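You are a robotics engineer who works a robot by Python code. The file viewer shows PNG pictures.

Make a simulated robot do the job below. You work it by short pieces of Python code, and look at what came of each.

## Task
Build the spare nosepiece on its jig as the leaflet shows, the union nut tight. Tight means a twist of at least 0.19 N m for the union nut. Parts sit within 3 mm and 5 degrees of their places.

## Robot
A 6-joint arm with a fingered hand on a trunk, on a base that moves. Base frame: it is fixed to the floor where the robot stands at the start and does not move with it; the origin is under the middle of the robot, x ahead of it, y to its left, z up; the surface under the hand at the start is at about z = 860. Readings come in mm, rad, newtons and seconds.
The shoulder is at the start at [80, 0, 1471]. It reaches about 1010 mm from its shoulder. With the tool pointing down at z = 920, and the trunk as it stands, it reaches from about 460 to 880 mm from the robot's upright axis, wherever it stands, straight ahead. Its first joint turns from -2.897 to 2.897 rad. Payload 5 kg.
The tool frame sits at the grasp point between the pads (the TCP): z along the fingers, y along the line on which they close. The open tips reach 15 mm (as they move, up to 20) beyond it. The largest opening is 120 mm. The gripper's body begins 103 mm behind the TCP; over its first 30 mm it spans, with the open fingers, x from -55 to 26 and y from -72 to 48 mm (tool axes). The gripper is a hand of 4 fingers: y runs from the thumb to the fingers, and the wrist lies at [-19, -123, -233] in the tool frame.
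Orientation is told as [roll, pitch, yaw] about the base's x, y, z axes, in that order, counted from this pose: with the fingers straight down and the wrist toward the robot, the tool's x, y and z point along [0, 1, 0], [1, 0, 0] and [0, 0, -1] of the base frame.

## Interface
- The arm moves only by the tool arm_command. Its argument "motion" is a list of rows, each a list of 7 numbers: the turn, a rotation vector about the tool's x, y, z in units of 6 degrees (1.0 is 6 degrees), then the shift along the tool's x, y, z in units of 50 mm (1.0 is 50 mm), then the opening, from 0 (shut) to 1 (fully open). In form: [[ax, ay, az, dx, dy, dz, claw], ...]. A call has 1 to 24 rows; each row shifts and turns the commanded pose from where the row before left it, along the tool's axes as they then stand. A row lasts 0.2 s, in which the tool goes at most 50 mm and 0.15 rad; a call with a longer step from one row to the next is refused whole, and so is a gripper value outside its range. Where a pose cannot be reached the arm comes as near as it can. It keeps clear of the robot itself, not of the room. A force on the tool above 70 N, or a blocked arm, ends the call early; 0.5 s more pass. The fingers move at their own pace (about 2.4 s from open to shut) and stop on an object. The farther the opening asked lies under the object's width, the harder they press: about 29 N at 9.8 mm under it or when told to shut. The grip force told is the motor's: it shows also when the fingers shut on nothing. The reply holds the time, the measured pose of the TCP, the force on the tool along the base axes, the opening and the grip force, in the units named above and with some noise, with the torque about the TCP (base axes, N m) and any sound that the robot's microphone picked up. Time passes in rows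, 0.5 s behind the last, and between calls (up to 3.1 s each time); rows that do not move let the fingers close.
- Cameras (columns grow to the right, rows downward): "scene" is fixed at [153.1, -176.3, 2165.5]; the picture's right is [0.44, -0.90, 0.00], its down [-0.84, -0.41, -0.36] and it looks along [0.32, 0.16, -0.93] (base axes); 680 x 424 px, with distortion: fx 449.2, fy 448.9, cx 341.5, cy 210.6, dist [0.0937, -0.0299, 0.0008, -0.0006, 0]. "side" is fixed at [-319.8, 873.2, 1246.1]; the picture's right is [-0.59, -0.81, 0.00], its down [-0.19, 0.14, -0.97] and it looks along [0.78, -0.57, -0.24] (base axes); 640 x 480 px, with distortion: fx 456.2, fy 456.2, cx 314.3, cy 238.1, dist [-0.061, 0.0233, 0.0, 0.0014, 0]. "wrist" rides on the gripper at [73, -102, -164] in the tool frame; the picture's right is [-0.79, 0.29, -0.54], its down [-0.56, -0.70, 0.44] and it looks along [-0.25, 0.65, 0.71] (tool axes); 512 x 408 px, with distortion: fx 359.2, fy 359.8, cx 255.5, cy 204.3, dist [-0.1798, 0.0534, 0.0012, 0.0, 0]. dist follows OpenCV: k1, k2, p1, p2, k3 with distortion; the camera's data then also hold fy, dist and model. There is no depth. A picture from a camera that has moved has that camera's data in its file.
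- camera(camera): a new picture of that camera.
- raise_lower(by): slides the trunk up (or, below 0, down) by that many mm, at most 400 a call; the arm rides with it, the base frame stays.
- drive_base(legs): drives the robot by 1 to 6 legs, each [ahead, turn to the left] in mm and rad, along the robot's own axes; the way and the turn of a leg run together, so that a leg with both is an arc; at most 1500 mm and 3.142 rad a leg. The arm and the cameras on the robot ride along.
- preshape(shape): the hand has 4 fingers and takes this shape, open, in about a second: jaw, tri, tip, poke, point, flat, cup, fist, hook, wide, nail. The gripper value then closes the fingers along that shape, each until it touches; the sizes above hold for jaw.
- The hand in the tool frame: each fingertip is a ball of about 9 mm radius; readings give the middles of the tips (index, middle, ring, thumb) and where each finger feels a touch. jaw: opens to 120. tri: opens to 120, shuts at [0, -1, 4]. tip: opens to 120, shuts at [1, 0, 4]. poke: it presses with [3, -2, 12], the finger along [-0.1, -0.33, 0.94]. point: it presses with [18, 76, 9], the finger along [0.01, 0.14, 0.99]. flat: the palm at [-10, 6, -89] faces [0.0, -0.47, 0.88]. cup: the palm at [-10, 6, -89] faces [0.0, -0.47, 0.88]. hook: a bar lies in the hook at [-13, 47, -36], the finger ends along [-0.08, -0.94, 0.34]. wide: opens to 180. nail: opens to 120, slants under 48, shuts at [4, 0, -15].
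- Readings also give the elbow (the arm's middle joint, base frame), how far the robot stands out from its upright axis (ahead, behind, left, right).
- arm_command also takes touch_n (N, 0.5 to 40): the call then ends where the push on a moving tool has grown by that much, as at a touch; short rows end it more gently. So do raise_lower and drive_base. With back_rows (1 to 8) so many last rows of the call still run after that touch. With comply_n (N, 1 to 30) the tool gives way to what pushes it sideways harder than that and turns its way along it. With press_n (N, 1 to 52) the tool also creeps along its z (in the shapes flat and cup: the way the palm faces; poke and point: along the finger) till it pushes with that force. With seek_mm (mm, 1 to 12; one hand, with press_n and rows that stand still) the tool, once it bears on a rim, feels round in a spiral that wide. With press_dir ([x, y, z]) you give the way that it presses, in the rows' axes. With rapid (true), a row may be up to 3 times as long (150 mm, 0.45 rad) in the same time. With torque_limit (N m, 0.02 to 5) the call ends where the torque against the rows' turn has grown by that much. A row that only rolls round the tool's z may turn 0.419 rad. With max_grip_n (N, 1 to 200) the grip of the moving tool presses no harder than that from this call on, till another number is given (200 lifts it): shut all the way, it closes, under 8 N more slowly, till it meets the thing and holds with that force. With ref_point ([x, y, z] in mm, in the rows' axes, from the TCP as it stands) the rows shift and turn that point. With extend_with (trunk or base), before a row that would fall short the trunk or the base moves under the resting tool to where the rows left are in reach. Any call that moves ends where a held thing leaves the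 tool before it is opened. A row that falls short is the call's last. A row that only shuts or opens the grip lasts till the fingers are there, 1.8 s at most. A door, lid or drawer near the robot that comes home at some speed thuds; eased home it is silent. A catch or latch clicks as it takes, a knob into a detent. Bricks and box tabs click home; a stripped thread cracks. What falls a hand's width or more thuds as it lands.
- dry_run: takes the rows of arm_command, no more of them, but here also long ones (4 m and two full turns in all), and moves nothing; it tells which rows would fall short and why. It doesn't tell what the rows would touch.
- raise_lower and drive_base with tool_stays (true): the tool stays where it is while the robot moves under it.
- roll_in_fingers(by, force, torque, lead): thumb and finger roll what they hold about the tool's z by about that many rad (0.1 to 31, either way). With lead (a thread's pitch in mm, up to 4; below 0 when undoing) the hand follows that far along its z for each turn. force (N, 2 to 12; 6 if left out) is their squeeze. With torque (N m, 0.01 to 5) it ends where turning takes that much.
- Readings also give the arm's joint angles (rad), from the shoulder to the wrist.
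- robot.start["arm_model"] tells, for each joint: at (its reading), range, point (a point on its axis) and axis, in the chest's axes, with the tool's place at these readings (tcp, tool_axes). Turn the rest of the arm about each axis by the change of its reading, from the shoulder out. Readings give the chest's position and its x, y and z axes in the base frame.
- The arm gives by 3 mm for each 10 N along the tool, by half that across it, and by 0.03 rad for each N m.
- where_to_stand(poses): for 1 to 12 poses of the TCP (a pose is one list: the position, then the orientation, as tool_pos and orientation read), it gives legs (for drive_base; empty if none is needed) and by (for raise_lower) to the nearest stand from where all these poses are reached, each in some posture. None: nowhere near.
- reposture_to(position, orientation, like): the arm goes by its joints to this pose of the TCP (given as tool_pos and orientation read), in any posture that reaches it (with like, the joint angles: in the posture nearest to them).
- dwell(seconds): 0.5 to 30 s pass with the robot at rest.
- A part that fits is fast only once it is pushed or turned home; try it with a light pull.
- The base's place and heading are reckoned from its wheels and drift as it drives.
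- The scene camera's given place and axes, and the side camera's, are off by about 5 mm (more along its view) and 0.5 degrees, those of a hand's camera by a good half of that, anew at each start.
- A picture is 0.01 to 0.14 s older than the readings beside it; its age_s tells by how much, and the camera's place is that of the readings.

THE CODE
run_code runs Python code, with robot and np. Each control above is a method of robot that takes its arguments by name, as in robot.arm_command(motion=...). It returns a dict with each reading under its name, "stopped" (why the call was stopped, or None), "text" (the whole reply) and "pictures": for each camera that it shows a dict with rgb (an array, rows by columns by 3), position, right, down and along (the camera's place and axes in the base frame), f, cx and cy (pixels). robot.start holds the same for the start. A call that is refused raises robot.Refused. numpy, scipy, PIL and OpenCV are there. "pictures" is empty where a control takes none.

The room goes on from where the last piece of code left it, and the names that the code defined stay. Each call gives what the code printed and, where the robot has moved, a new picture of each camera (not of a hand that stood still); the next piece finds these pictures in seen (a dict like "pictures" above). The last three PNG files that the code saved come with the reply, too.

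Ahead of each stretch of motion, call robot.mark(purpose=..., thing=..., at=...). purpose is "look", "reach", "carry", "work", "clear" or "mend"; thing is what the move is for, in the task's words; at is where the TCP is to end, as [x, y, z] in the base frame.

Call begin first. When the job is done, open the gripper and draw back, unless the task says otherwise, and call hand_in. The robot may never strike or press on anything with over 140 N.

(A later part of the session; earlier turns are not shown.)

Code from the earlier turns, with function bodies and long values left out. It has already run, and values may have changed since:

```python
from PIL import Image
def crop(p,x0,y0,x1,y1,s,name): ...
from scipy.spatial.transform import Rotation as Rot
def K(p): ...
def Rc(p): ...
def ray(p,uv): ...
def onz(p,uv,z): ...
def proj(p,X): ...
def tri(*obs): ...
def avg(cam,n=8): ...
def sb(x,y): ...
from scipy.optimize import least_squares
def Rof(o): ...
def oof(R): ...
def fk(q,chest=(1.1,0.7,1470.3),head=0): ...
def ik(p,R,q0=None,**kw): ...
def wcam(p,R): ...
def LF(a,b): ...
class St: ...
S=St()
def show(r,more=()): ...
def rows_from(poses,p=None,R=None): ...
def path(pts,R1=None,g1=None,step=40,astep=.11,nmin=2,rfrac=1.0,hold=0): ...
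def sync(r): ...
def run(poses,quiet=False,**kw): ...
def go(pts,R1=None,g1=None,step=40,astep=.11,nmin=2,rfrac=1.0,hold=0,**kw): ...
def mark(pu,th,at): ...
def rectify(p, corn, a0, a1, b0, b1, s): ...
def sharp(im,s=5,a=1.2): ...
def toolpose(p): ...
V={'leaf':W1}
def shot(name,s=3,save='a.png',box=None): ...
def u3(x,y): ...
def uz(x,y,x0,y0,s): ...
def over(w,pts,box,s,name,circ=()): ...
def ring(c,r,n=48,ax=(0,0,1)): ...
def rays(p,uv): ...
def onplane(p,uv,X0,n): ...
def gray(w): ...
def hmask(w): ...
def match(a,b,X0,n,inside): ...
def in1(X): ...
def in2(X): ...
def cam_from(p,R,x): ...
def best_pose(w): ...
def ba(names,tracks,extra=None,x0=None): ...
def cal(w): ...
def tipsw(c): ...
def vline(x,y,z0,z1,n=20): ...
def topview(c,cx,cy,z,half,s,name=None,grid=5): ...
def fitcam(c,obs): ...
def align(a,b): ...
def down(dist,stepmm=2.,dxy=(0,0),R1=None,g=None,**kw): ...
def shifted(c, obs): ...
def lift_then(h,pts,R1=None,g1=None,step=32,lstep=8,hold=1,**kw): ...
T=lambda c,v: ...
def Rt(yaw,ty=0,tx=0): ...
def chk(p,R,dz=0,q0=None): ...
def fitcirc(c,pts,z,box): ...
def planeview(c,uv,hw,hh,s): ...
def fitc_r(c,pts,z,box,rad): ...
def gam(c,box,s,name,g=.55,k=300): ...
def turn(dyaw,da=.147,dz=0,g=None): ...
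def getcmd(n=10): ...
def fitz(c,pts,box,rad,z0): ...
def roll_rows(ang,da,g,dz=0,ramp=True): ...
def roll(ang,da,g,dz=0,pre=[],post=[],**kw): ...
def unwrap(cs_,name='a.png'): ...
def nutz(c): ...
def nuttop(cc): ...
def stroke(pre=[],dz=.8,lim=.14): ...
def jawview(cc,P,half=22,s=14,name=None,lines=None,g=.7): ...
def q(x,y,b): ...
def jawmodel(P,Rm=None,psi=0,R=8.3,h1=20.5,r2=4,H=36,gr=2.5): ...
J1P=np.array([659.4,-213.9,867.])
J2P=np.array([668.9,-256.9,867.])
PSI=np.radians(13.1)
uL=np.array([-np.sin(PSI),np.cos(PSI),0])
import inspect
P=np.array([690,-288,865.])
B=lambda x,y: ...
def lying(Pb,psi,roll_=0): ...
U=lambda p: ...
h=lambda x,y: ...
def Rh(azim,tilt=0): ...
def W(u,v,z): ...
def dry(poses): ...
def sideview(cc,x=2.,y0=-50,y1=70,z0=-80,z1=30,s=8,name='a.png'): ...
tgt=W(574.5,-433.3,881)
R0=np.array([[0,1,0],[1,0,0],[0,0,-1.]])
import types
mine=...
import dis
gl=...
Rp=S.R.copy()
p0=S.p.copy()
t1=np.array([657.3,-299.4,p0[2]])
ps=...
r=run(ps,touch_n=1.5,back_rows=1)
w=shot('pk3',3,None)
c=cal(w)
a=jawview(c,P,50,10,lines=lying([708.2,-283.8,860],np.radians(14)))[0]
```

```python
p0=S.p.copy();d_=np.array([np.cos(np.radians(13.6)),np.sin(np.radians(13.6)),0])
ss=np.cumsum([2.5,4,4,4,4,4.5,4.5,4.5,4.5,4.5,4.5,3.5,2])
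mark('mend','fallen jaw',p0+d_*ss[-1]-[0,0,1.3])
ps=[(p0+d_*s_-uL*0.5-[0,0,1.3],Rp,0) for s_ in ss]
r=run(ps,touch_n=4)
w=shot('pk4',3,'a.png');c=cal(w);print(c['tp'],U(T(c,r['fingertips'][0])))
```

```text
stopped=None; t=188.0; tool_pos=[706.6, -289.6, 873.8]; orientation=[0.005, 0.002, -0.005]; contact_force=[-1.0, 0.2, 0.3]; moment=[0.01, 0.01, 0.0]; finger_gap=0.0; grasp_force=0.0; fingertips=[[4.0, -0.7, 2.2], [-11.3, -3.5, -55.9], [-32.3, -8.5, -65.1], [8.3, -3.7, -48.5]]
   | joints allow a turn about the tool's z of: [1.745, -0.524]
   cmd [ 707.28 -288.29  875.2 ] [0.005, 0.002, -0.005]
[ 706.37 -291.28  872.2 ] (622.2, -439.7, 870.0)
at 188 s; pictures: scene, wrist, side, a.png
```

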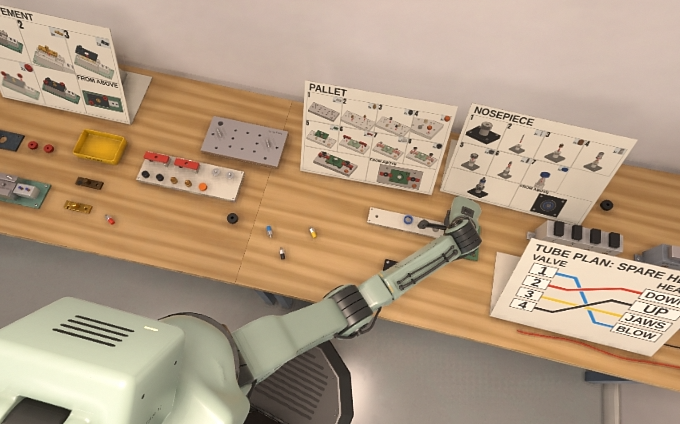

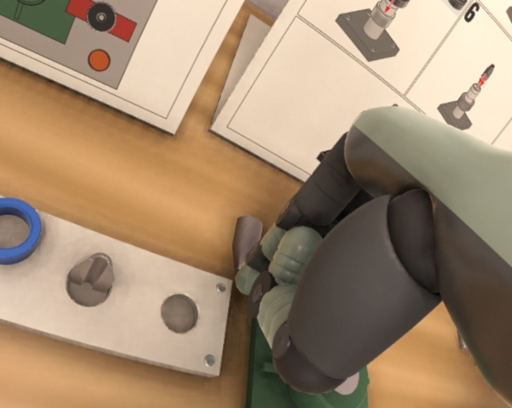

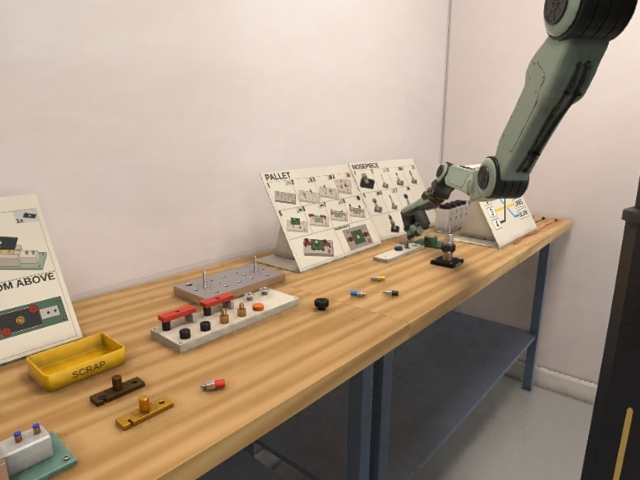

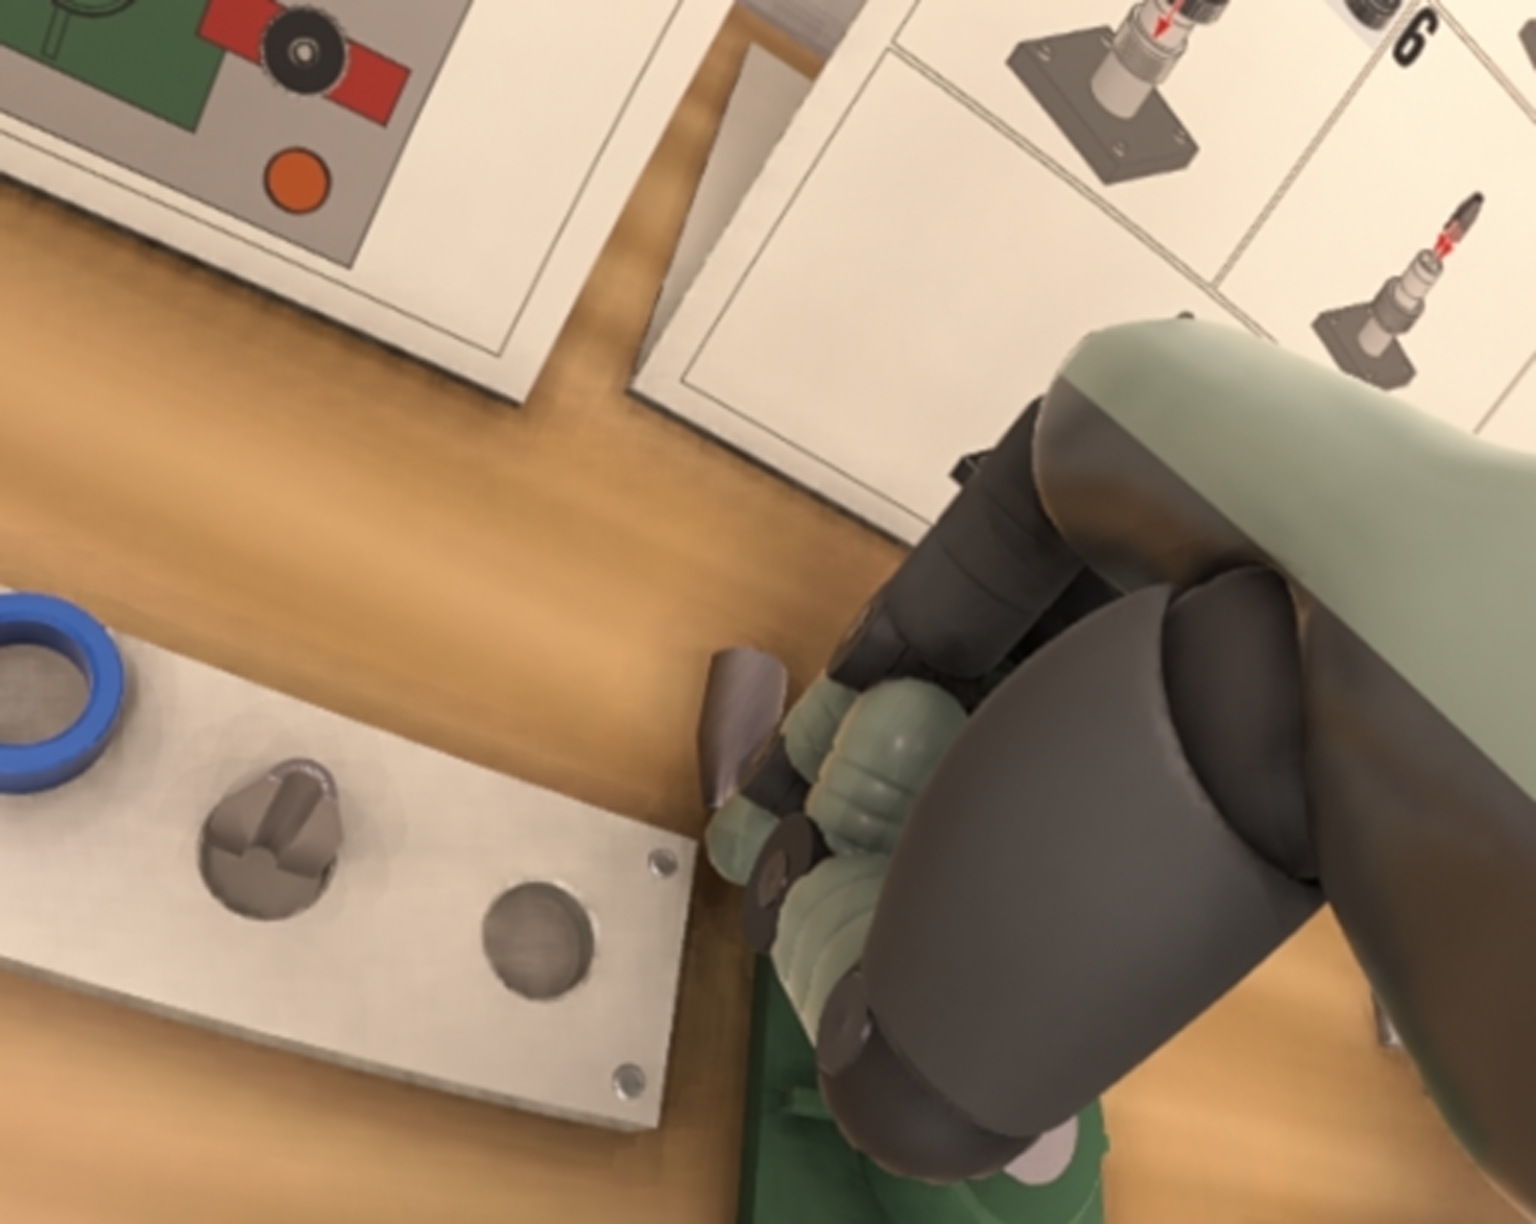

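```python
JK=dict(R=8.4,h1=21,r2=4.1,H=35)
a=jawview(c,W(645,-437,863),36,13,lines=lying(W(662,-436,860),np.radians(14)))[0];Image.fromarray(a).save('b.png')
a=jawview(c,J1P+[0,0,15],34,12)[0];b=jawview(c,J1P+[0,0,15],34,12,lines=jawmodel(J1P,None,PSI,**JK))[0];Image.fromarray(np.hstack([a,b])).save('c.png')
print(U(onz(c,u3(697,843),872)),U(onz(c,u3(657,1127),872)),U(onz(c,u3(538,940),872)),U(J2P))
```

```text
(617.2, -428.2, 872.0) (567.7, -428.2, 872.0) (592.0, -402.6, 872.0) (593.3, -401.8, 867.0)
at 188 s; pictures: b.png, c.png
```

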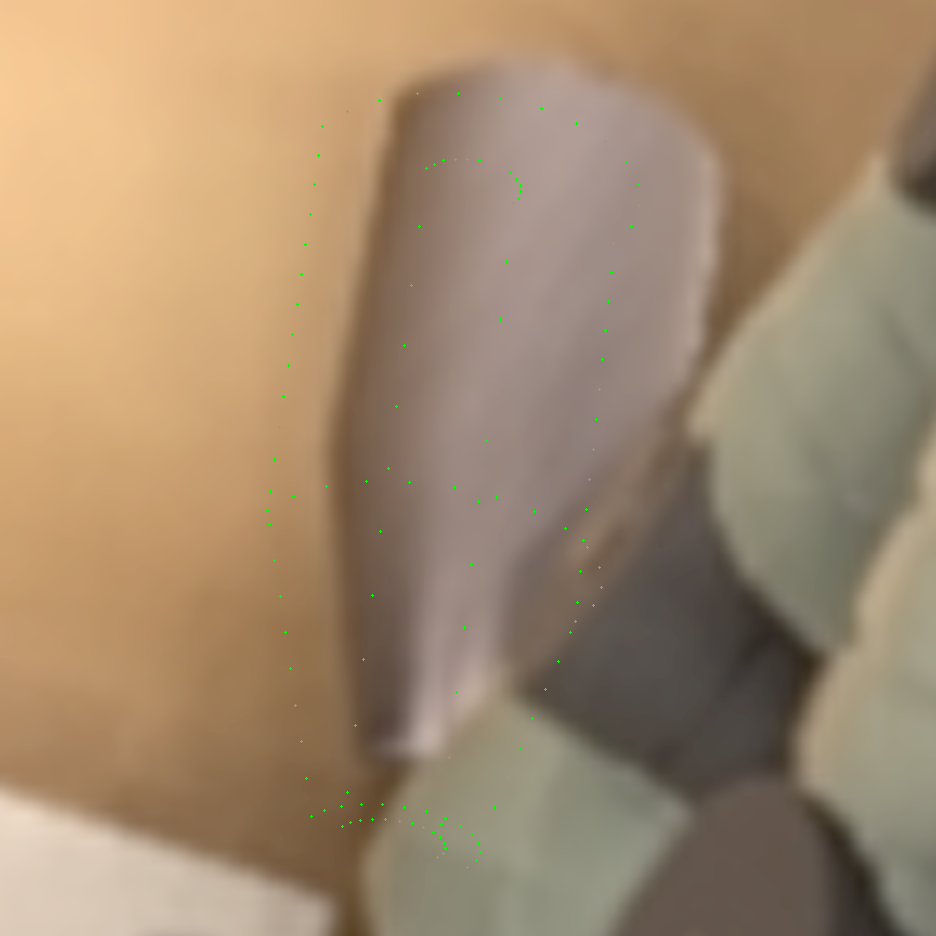

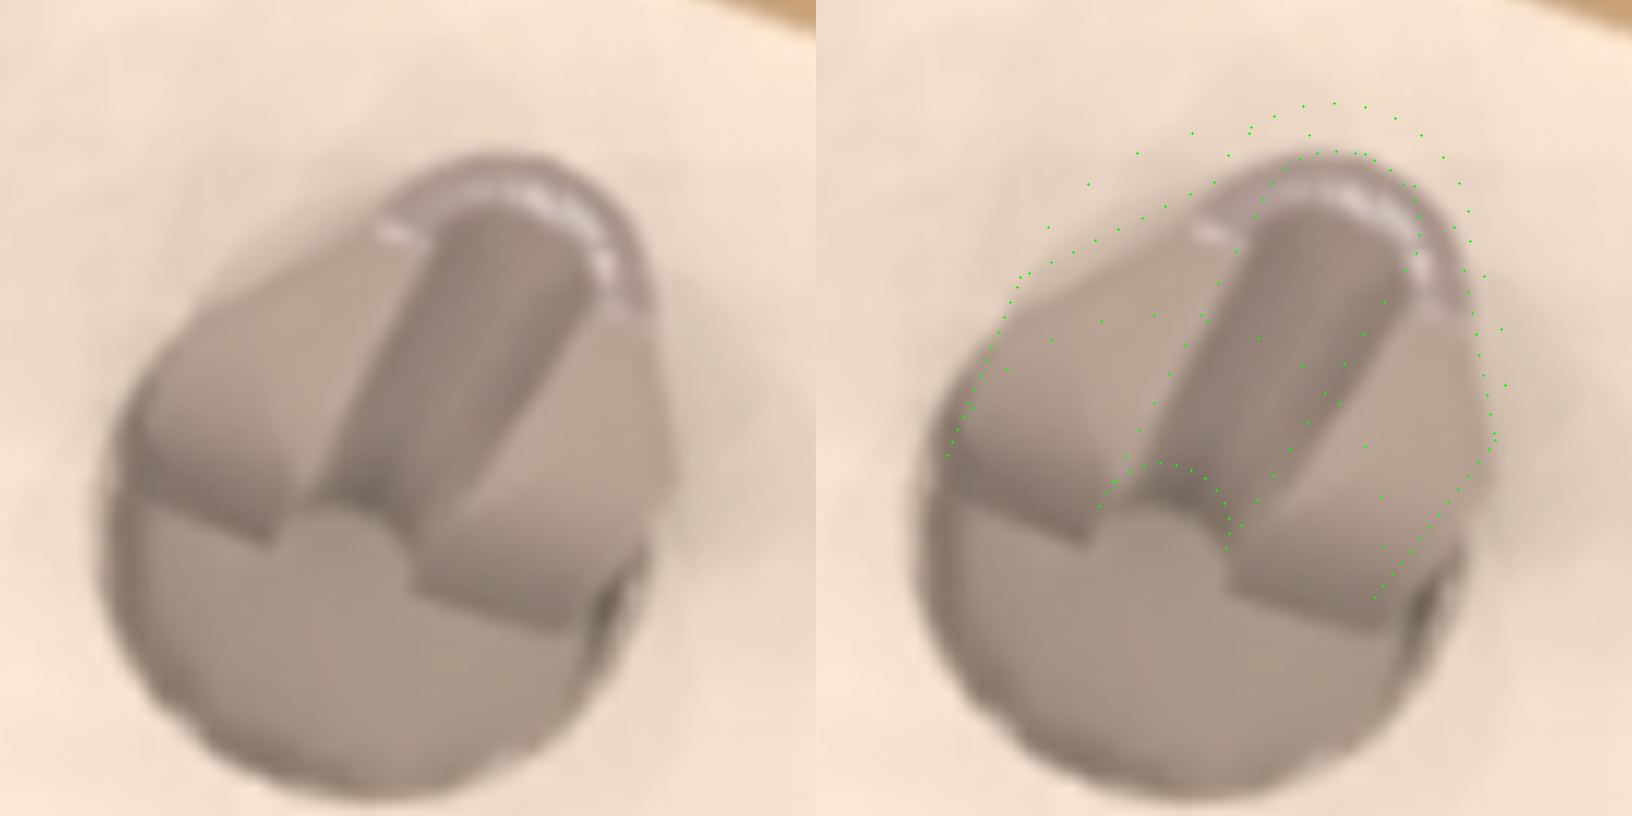

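```python
RN=Rt(np.radians(11.5)-np.pi/2)
tgt=W(646,-439,897)
mark('mend','fallen jaw',tgt)
r=go([S.p+[-1.5,0,8],S.p+[2,0,27]],step=14,quiet=True)
r=robot.preshape(shape='nail');S.g=1;S.r=r
r=go([tgt],RN,28/120,astep=.14,hold=1)
w=shot('nl1',3,'a.png');c=cal(w);print(r['text'])
```

```text
stopped=None; t=193.1; tool_pos=[727.2, -281.8, 897.8]; orientation=[-0.002, -0.005, -1.368]; contact_force=[-0.3, 0.2, 0.7]; moment=[0.0, 0.0, 0.0]; finger_gap=28.8; grasp_force=0.1; fingertips=[[3.8, 23.0, -15.1], [-11.8, -4.0, -55.2], [-31.7, -9.2, -66.1], [1.9, -23.5, -15.5]]
   | joints allow a turn about the tool's z of: [0.349, -1.92]
   cmd [ 728.69 -281.16  897.  ] [0.0, 0.0, -1.37]
t: 193.1
tool_pos: [727.2, -281.8, 897.8]
orientation: [-0.002, -0.005, -1.368]
contact_force: [-0.3, 0.2, 0.7]
moment: [0.0, 0.0, 0.0]
finger_gap: 28.8
grasp_force: 0.1
shape: nail
fingertips: [[3.8, 23.0, -15.1], [-11.8, -4.0, -55.2], [-31.7, -9.2, -66.1], [1.9, -23.5, -15.5]]
joint angles: [0.264, 0.679, 0.0, 0.897, -0.599, -1.299, 1.185]
elbow: [354.1, -74.0, 1165.0]
joints allow a turn about the tool's z of: [0.349, -1.92]
trunk travel left (down, up): [-739.0, 101.0]
robot x, y, heading: [-0.2, -1.1, -0.003]
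stands out: [794.0, 296.0, 338.0, 353.0]
chest position: [0.9, 0.7, 1459.7]
chest axes: [[1.0, 0.0, -0.0001], [0.0, 1.0, 0.0], [0.0001, 0.0, 1.0]]
at 193 s; pictures: scene, wrist, side, a.png
```

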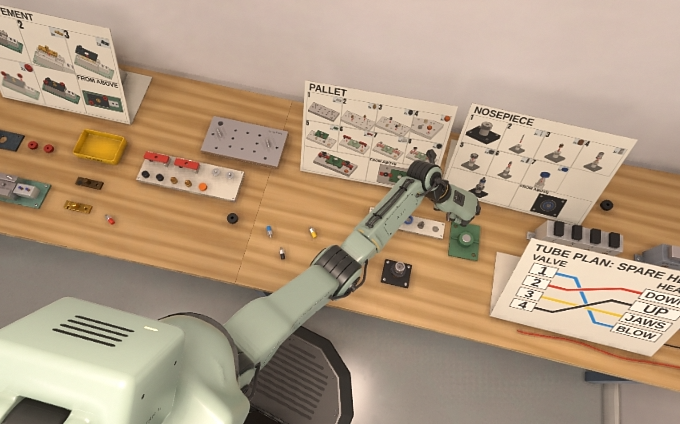

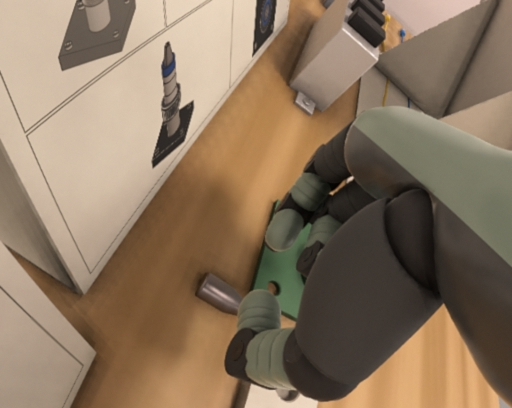

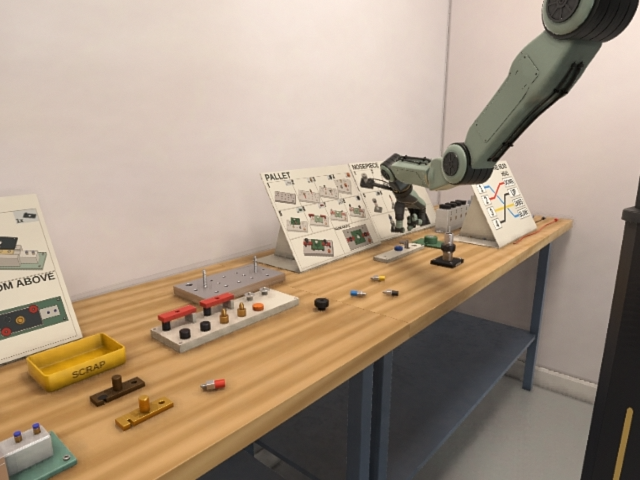

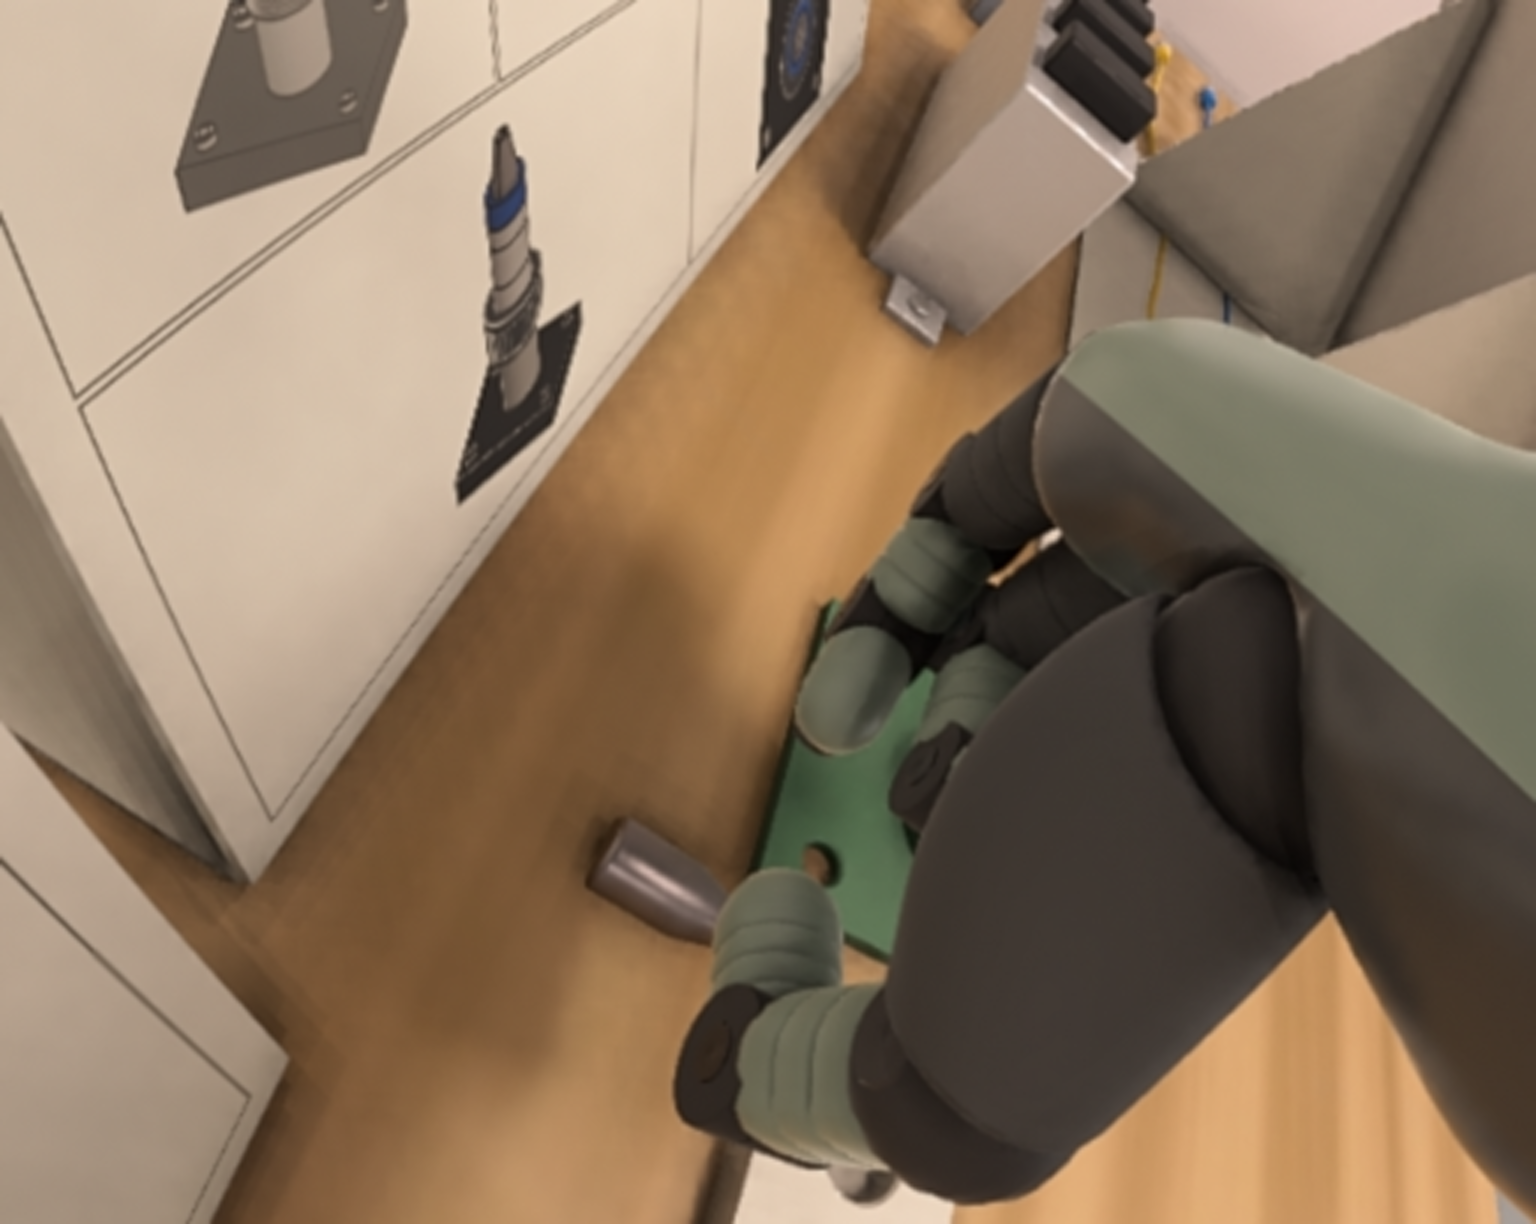

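```python
print(c['tp'],U(c['tp']))
def jawpts(R=8.4,h1=21,r2=4.1,H=35):
    t=np.linspace(-np.pi/2,np.pi/2,40)
    return np.vstack([np.c_[r_*np.cos(t),r_*np.sin(t),np.full(40,z)] for r_,z in[(R,0),(R,h1),(r2,H)]])
def Rly(psi,roll_=0):
    z=-np.array([np.cos(psi),np.sin(psi),0]);x=np.array([0,0,1.]);return np.c_[x,np.cross(z,x),z]@Rot.from_euler('z',roll_).as_matrix()
from scipy.spatial import ConvexHull
def sil(cc,Pb,Rm,uvs,**k):
    q=proj(cc,jawpts(**k)@Rm.T+Pb);eq=ConvexHull(q).equations
    return (np.atleast_2d(uvs)@eq[:,:2].T+eq[:,2]).max(1)
def hull(cc,Pb,Rm,**k):
    X=jawpts(**k)@Rm.T+Pb;i=ConvexHull(proj(cc,X)).vertices;X=X[i];o=[]
    for a_,b_ in zip(X,np.roll(X,-1,0)):
        n=int(np.linalg.norm(b_-a_)/1.2)+1;o+=[a_+(b_-a_)*j/n for j in range(n)]
    return np.array(o)
a,o1=jawview(c,W(648,-439,863),34,14);Image.fromarray(a).save('b.png');print(o1)
```

```text
[ 727.76 -280.79  897.28] (645.2, -438.4, 897.3)
(190, 260, 14)
at 193 s; pictures: b.png
```

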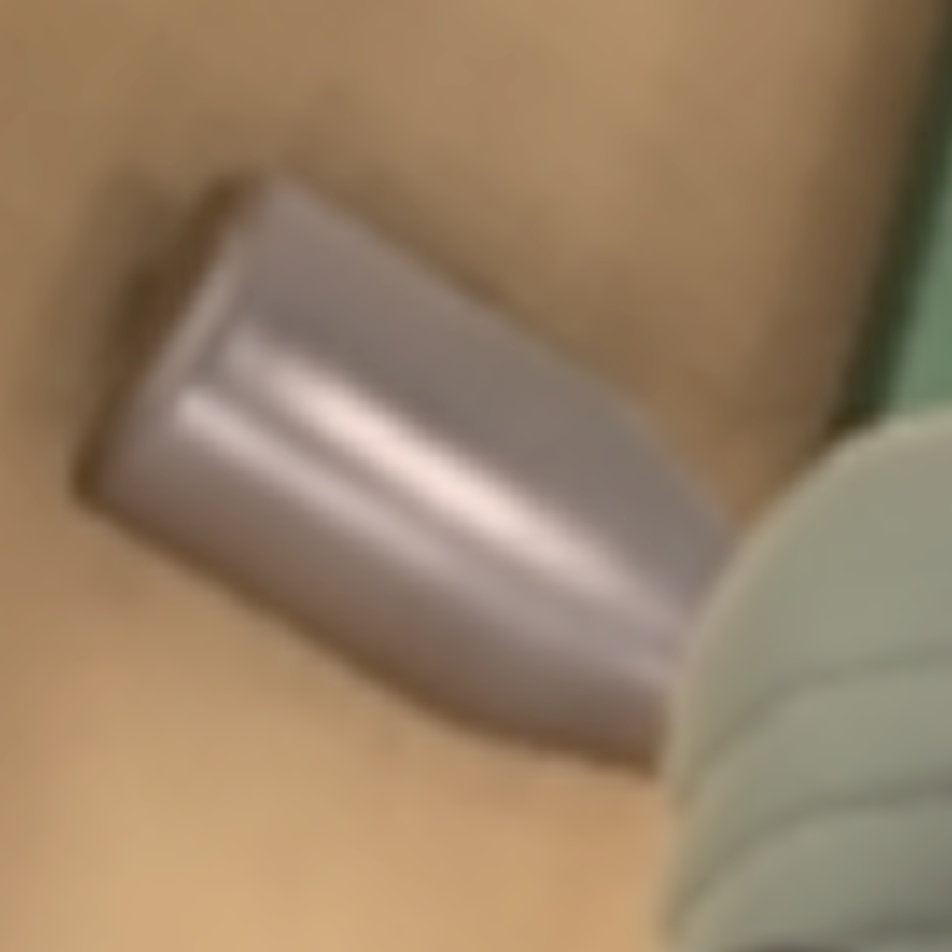

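```python
e1=np.array([uz(x,y,*o1) for x,y in[(80,495),(200,575),(300,635),(420,705),(520,745),(650,775),(275,172),(400,255),(500,320),(600,388),(670,455),(725,525),(130,385),(200,260)]])
c4=cal(V['pk4']);_,o4=jawview(c4,W(645,-437,863),36,13)
e4=np.array([uz(x,y,*o4) for x,y in[(393,105),(365,260),(332,430),(340,580),(360,745),(460,65),(560,55),(660,100),(718,160),(712,300)]])
def f(x): return np.r_[sil(c,W(x[0],x[1],860),Rly(x[2]),e1,R=x[3],h1=x[4]),sil(c4,W(x[0]+x[5],x[1]+x[6],860),Rly(x[2]),e4,R=x[3],h1=x[4]),x[5:]*.1]
s=least_squares(f,[664,-438,.2,8.4,21,0,0]);print(s.x,np.degrees(s.x[2]),s.fun.round(1))
x=s.x;JB=W(x[0],x[1],860);JPSI=x[2]
a=jawview(c,W(648,-439,863),34,12,lines=[hull(c,JB,Rly(x[2]),R=x[3],h1=x[4])])[0];b=jawview(c4,W(648,-439,863),34,12,lines=[hull(c4,W(x[0]+x[5],x[1]+x[6],860),Rly(x[2]),R=x[3],h1=x[4])])[0]
Image.fromarray(np.hstack([a,b])).save('b.png')
print('green corner',U(onz(c,u3(757,868),865)),U(onz(c,u3(830,603),865)))
print('jaw base in tool',c['tR'].T@(JB-c['tp']))
```

```text
[ 664.07 -438.47    0.18    8.83   20.27    1.15   -1.77] 10.338204776268126 [ 0.1  0.1  0.  -0.2 -0.  -0.   0.1 -0.  -0.  -0.2 -0.  -0.1  0.3 -0.4  0.3 -0.  -0.2  0.1 -0.1 -0.1  0.5 -0.3 -0.2  0.4  0.1 -0.2]
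green corner (631.4, -450.9, 865.0) (634.2, -531.5, 865.0)
jaw base in tool [19.   -0.77 37.22]
at 193 s; pictures: b.png
```

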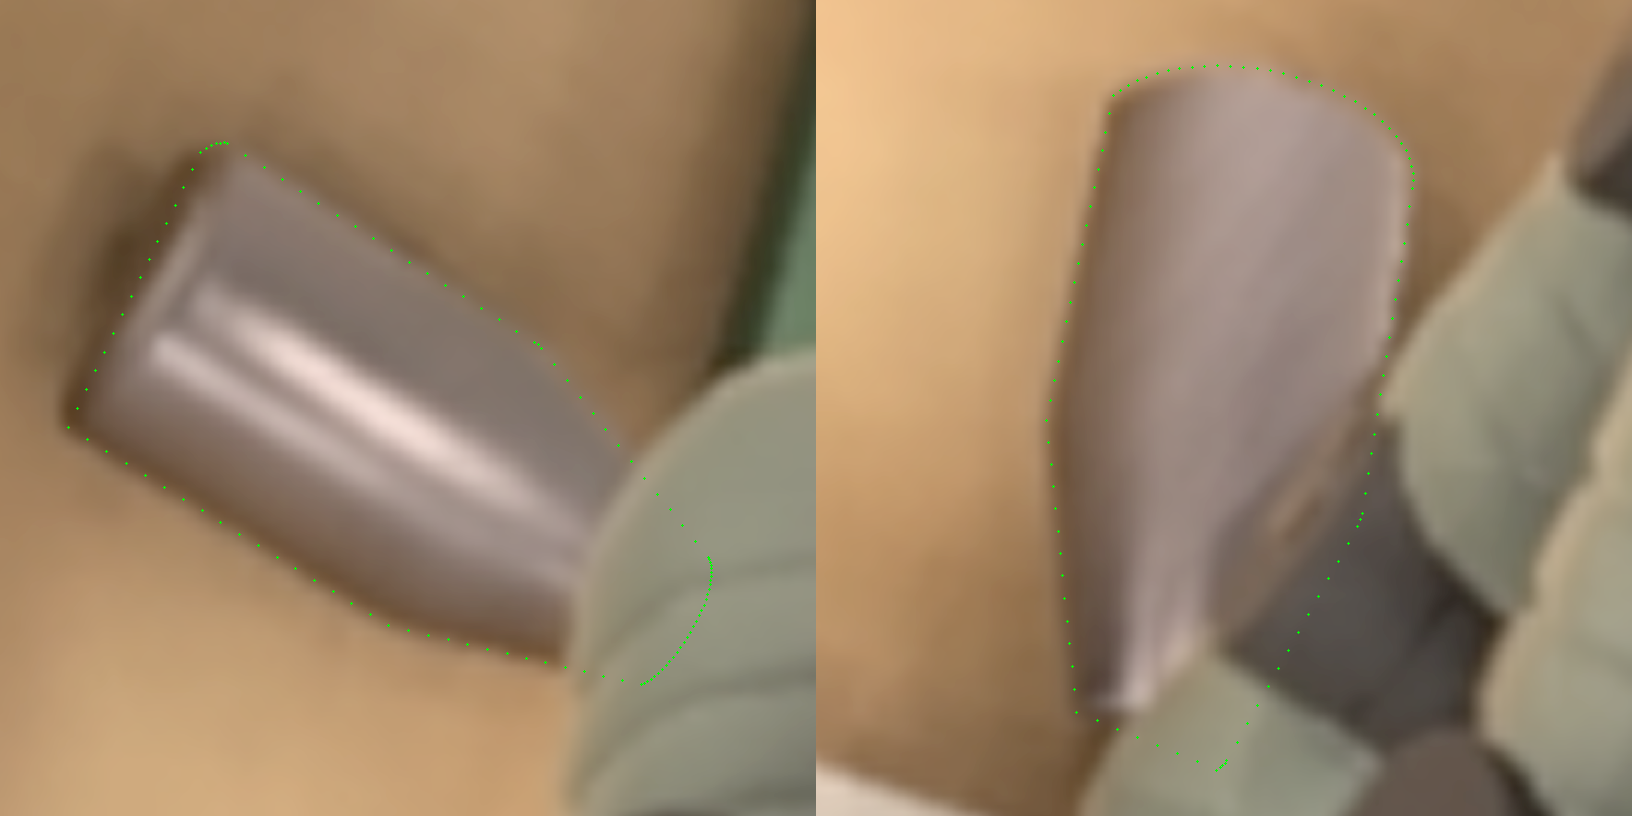

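```python
RN=Rt(JPSI-np.pi/2)
off=S.p-c['tp'];print('cmd-meas',off)
tgt=JB-RN@np.array([18.0,-0.3,0]);tgt[2]=860.5
tgt[:2]+=0.5*off[:2]
mark('reach','fallen jaw',tgt-[0,0,6])
r=go([np.r_[tgt[:2],880],tgt],RN,step=10)
r=run([(S.p,S.R,S.g)]*5,press_n=3);print(r['text'])
w=shot('nl2',3,'a.png');c=cal(w)
print('jaw base in tool',c['tR'].T@(JB-c['tp']))
a=jawview(c,W(648,-439,863),50,10,lines=[hull(c,JB,Rly(JPSI),R=8.8,h1=20.3)])[0];Image.fromarray(a).save('b.png')
```

```text
cmd-meas [ 0.93 -0.37 -0.28]
stopped=None; t=194.5; tool_pos=[728.8, -279.9, 859.3]; orientation=[0.004, -0.002, -1.385]; contact_force=[0.1, -0.6, 0.2]; moment=[0.02, 0.05, -0.03]; finger_gap=28.8; grasp_force=0.1; fingertips=[[3.8, 23.0, -15.1], [-11.8, -4.0, -55.2], [-31.7, -9.2, -66.1], [2.6, -24.4, -16.1]]
   | joints allow a turn about the tool's z of: [0.175, -1.745]
   cmd [ 728.98 -280.26  860.5 ] [0.0, 0.0, -1.39]
stopped=None; t=195.8; tool_pos=[729.0, -279.2, 854.0]; orientation=[0.004, -0.002, -1.385]; contact_force=[0.1, 0.8, 0.8]; moment=[0.0, 0.01, -0.02]; finger_gap=28.9; grasp_force=0.0; fingertips=[[3.8, 23.0, -15.1], [-11.8, -4.0, -55.2], [-31.7, -9.2, -66.1], [2.6, -24.4, -16.1]]
   | mean force: [0.11, 0.08, 0.13]
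   | touch: [[8.6, 16.6, -5.6], -, -, -]
   | joints allow a turn about the tool's z of: [0.175, -1.745]
   cmd [ 729.  -279.2  854. ] [0.004, -0.002, -1.385]
t: 195.8
tool_pos: [729.0, -279.2, 854.0]
orientation: [0.004, -0.002, -1.385]
contact_force: [0.1, 0.8, 0.8]
mean force: [0.11, 0.08, 0.13]
moment: [0.0, 0.01, -0.02]
finger_gap: 28.9
grasp_force: 0.0
shape: nail
fingertips: [[3.8, 23.0, -15.1], [-11.8, -4.0, -55.2], [-31.7, -9.2, -66.1], [2.6, -24.4, -16.1]]
touch: [[8.6, 16.6, -5.6], -, -, -]
joint angles: [0.262, 0.717, 0.0, 0.695, -0.628, -1.173, 1.302]
elbow: [369.3, -75.5, 1177.3]
joints allow a turn about the tool's z of: [0.175, -1.745]
trunk travel left (down, up): [-739.0, 101.0]
robot x, y, heading: [-0.2, -1.1, -0.003]
stands out: [795.0, 296.0, 338.0, 352.0]
chest position: [0.6, 0.8, 1459.7]
chest axes: [[1.0, 0.0, 0.0002], [0.0, 1.0, -0.0001], [-0.0002, 0.0001, 1.0]]
jaw base in tool [19.23 -0.55 -5.16]
at 196 s; pictures: scene, wrist, side, a.png, b.png
```

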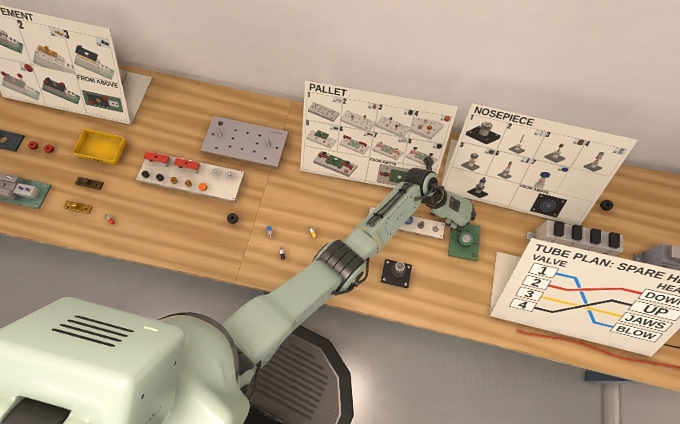

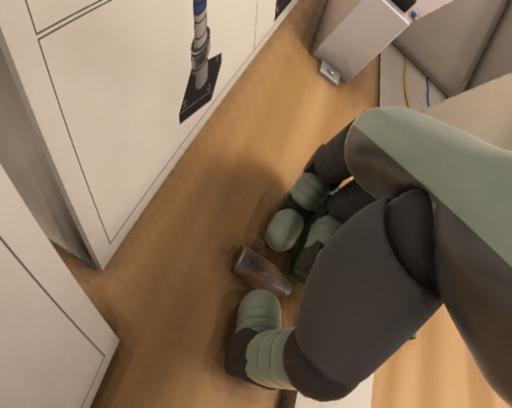

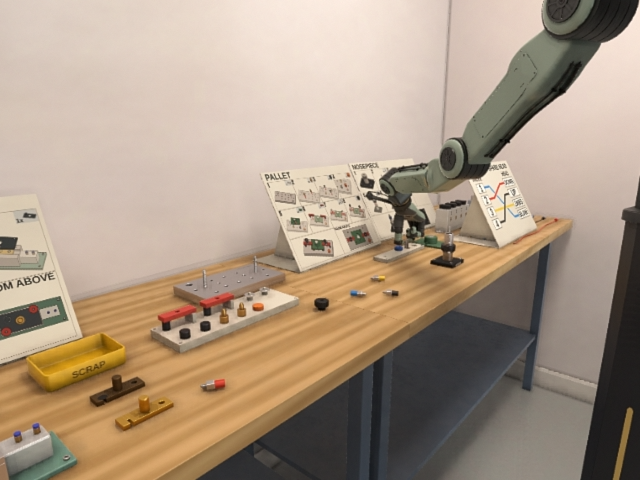

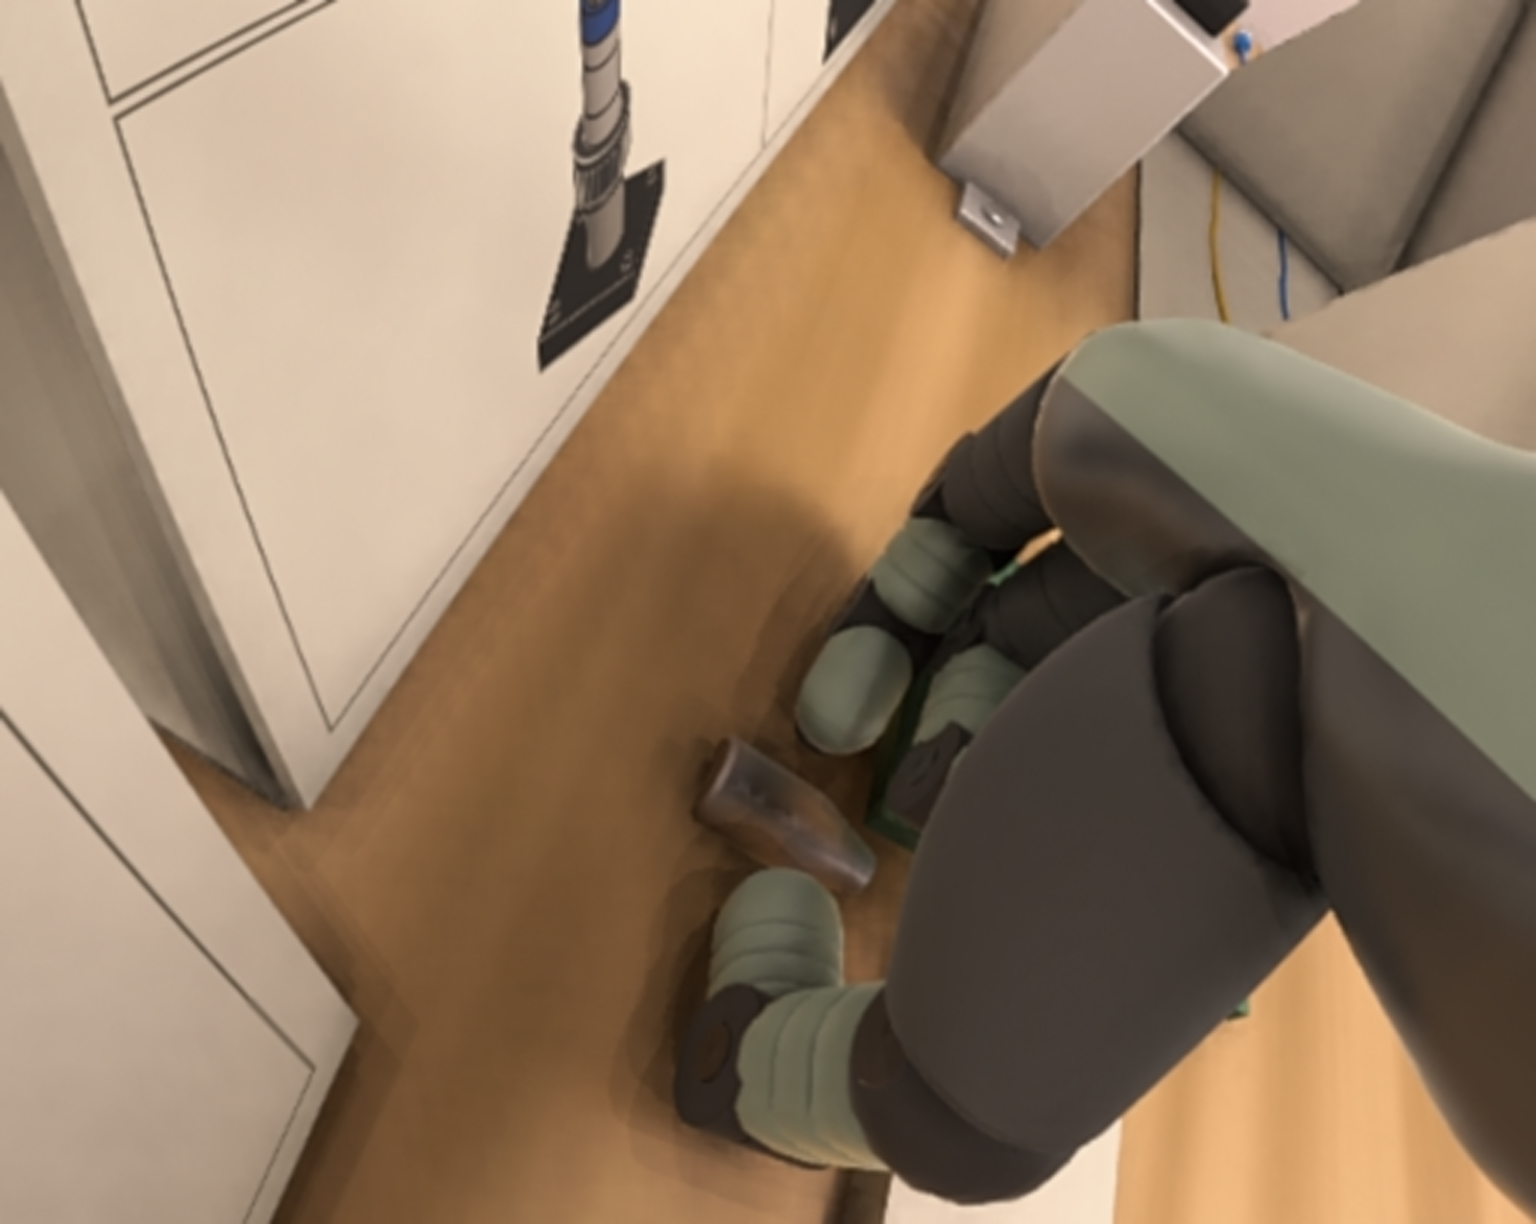

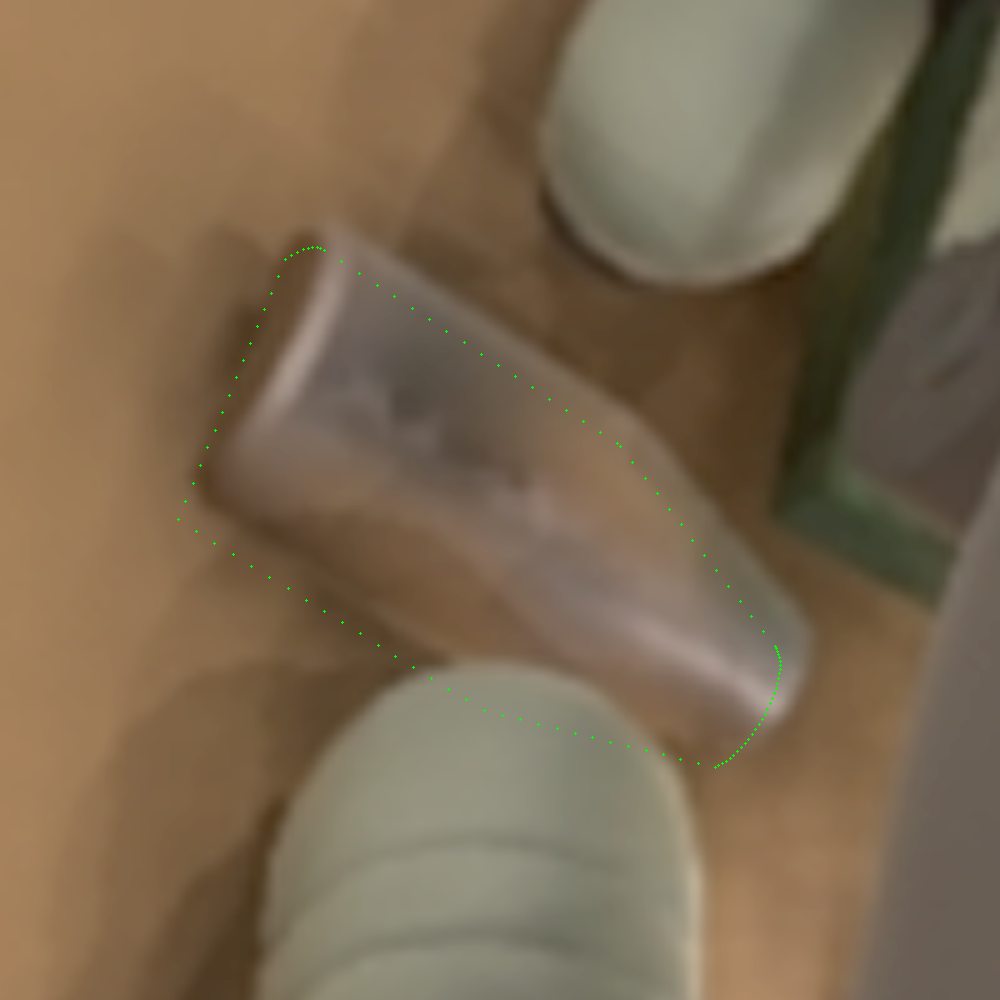

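```python
r=run([(S.p,S.R,S.g)]*4,press_n=3)
r=run([(S.p,S.R,0)]*4,press_n=3,max_grip_n=5);print(r['text'])
w=shot('nl3',3,None);c=cal(w)
a=jawview(c,T(c,[3,0,-8]),50,10)[0];Image.fromarray(a).save('b.png')
```

```text
stopped=None; t=196.7; tool_pos=[729.3, -279.2, 854.2]; orientation=[0.008, -0.005, -1.383]; contact_force=[0.6, -1.8, 4.4]; moment=[-0.05, -0.05, 0.0]; finger_gap=28.2; grasp_force=0.1; fingertips=[[3.8, 23.0, -15.1], [-11.8, -4.0, -55.2], [-31.7, -9.2, -66.1], [2.6, -24.4, -16.1]]
   | mean force: [0.03, -0.28, 2.55]
   | touch: [[8.0, 18.0, -6.0], -, -, -]
   | joints allow a turn about the tool's z of: [0.175, -1.745]
   cmd [ 729.3 -279.2  854.2] [0.008, -0.005, -1.383]
stopped=None; t=199.0; tool_pos=[729.2, -279.0, 854.3]; orientation=[0.005, -0.002, -1.385]; contact_force=[0.1, -0.8, 2.0]; moment=[0.04, -0.02, 0.03]; finger_gap=10.1; grasp_force=5.0; fingertips=[[4.8, 13.0, -15.9], [-10.7, -3.5, -67.4], [-33.1, -6.4, -75.8], [3.3, -17.9, -16.7]]
   | mean force: [0.07, -0.8, 2.76]
   | touch: [[0.9, 5.8, -6.3], -, -, [-0.1, -11.2, -5.8]]
   | joints allow a turn about the tool's z of: [0.175, -1.745]
   cmd [ 729.2 -279.   854.3] [0.005, -0.002, -1.385]
t: 199.0
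tool_pos: [729.2, -279.0, 854.3]
orientation: [0.005, -0.002, -1.385]
contact_force: [0.1, -0.8, 2.0]
mean force: [0.07, -0.8, 2.76]
moment: [0.04, -0.02, 0.03]
finger_gap: 10.1
grasp_force: 5.0
shape: nail
fingertips: [[4.8, 13.0, -15.9], [-10.7, -3.5, -67.4], [-33.1, -6.4, -75.8], [3.3, -17.9, -16.7]]
touch: [[0.9, 5.8, -6.3], -, -, [-0.1, -11.2, -5.8]]
joint angles: [0.262, 0.717, 0.0, 0.698, -0.628, -1.175, 1.302]
elbow: [366.9, -79.8, 1177.5]
joints allow a turn about the tool's z of: [0.175, -1.745]
trunk travel left (down, up): [-739.0, 101.0]
robot x, y, heading: [-0.2, -1.1, -0.003]
stands out: [795.0, 296.0, 338.0, 343.0]
chest position: [0.5, 0.6, 1459.6]
chest axes: [[1.0, 0.0, 0.0002], [0.0, 1.0, 0.0001], [-0.0002, -0.0001, 1.0]]
at 199 s; pictures: scene, wrist, side, b.png
```

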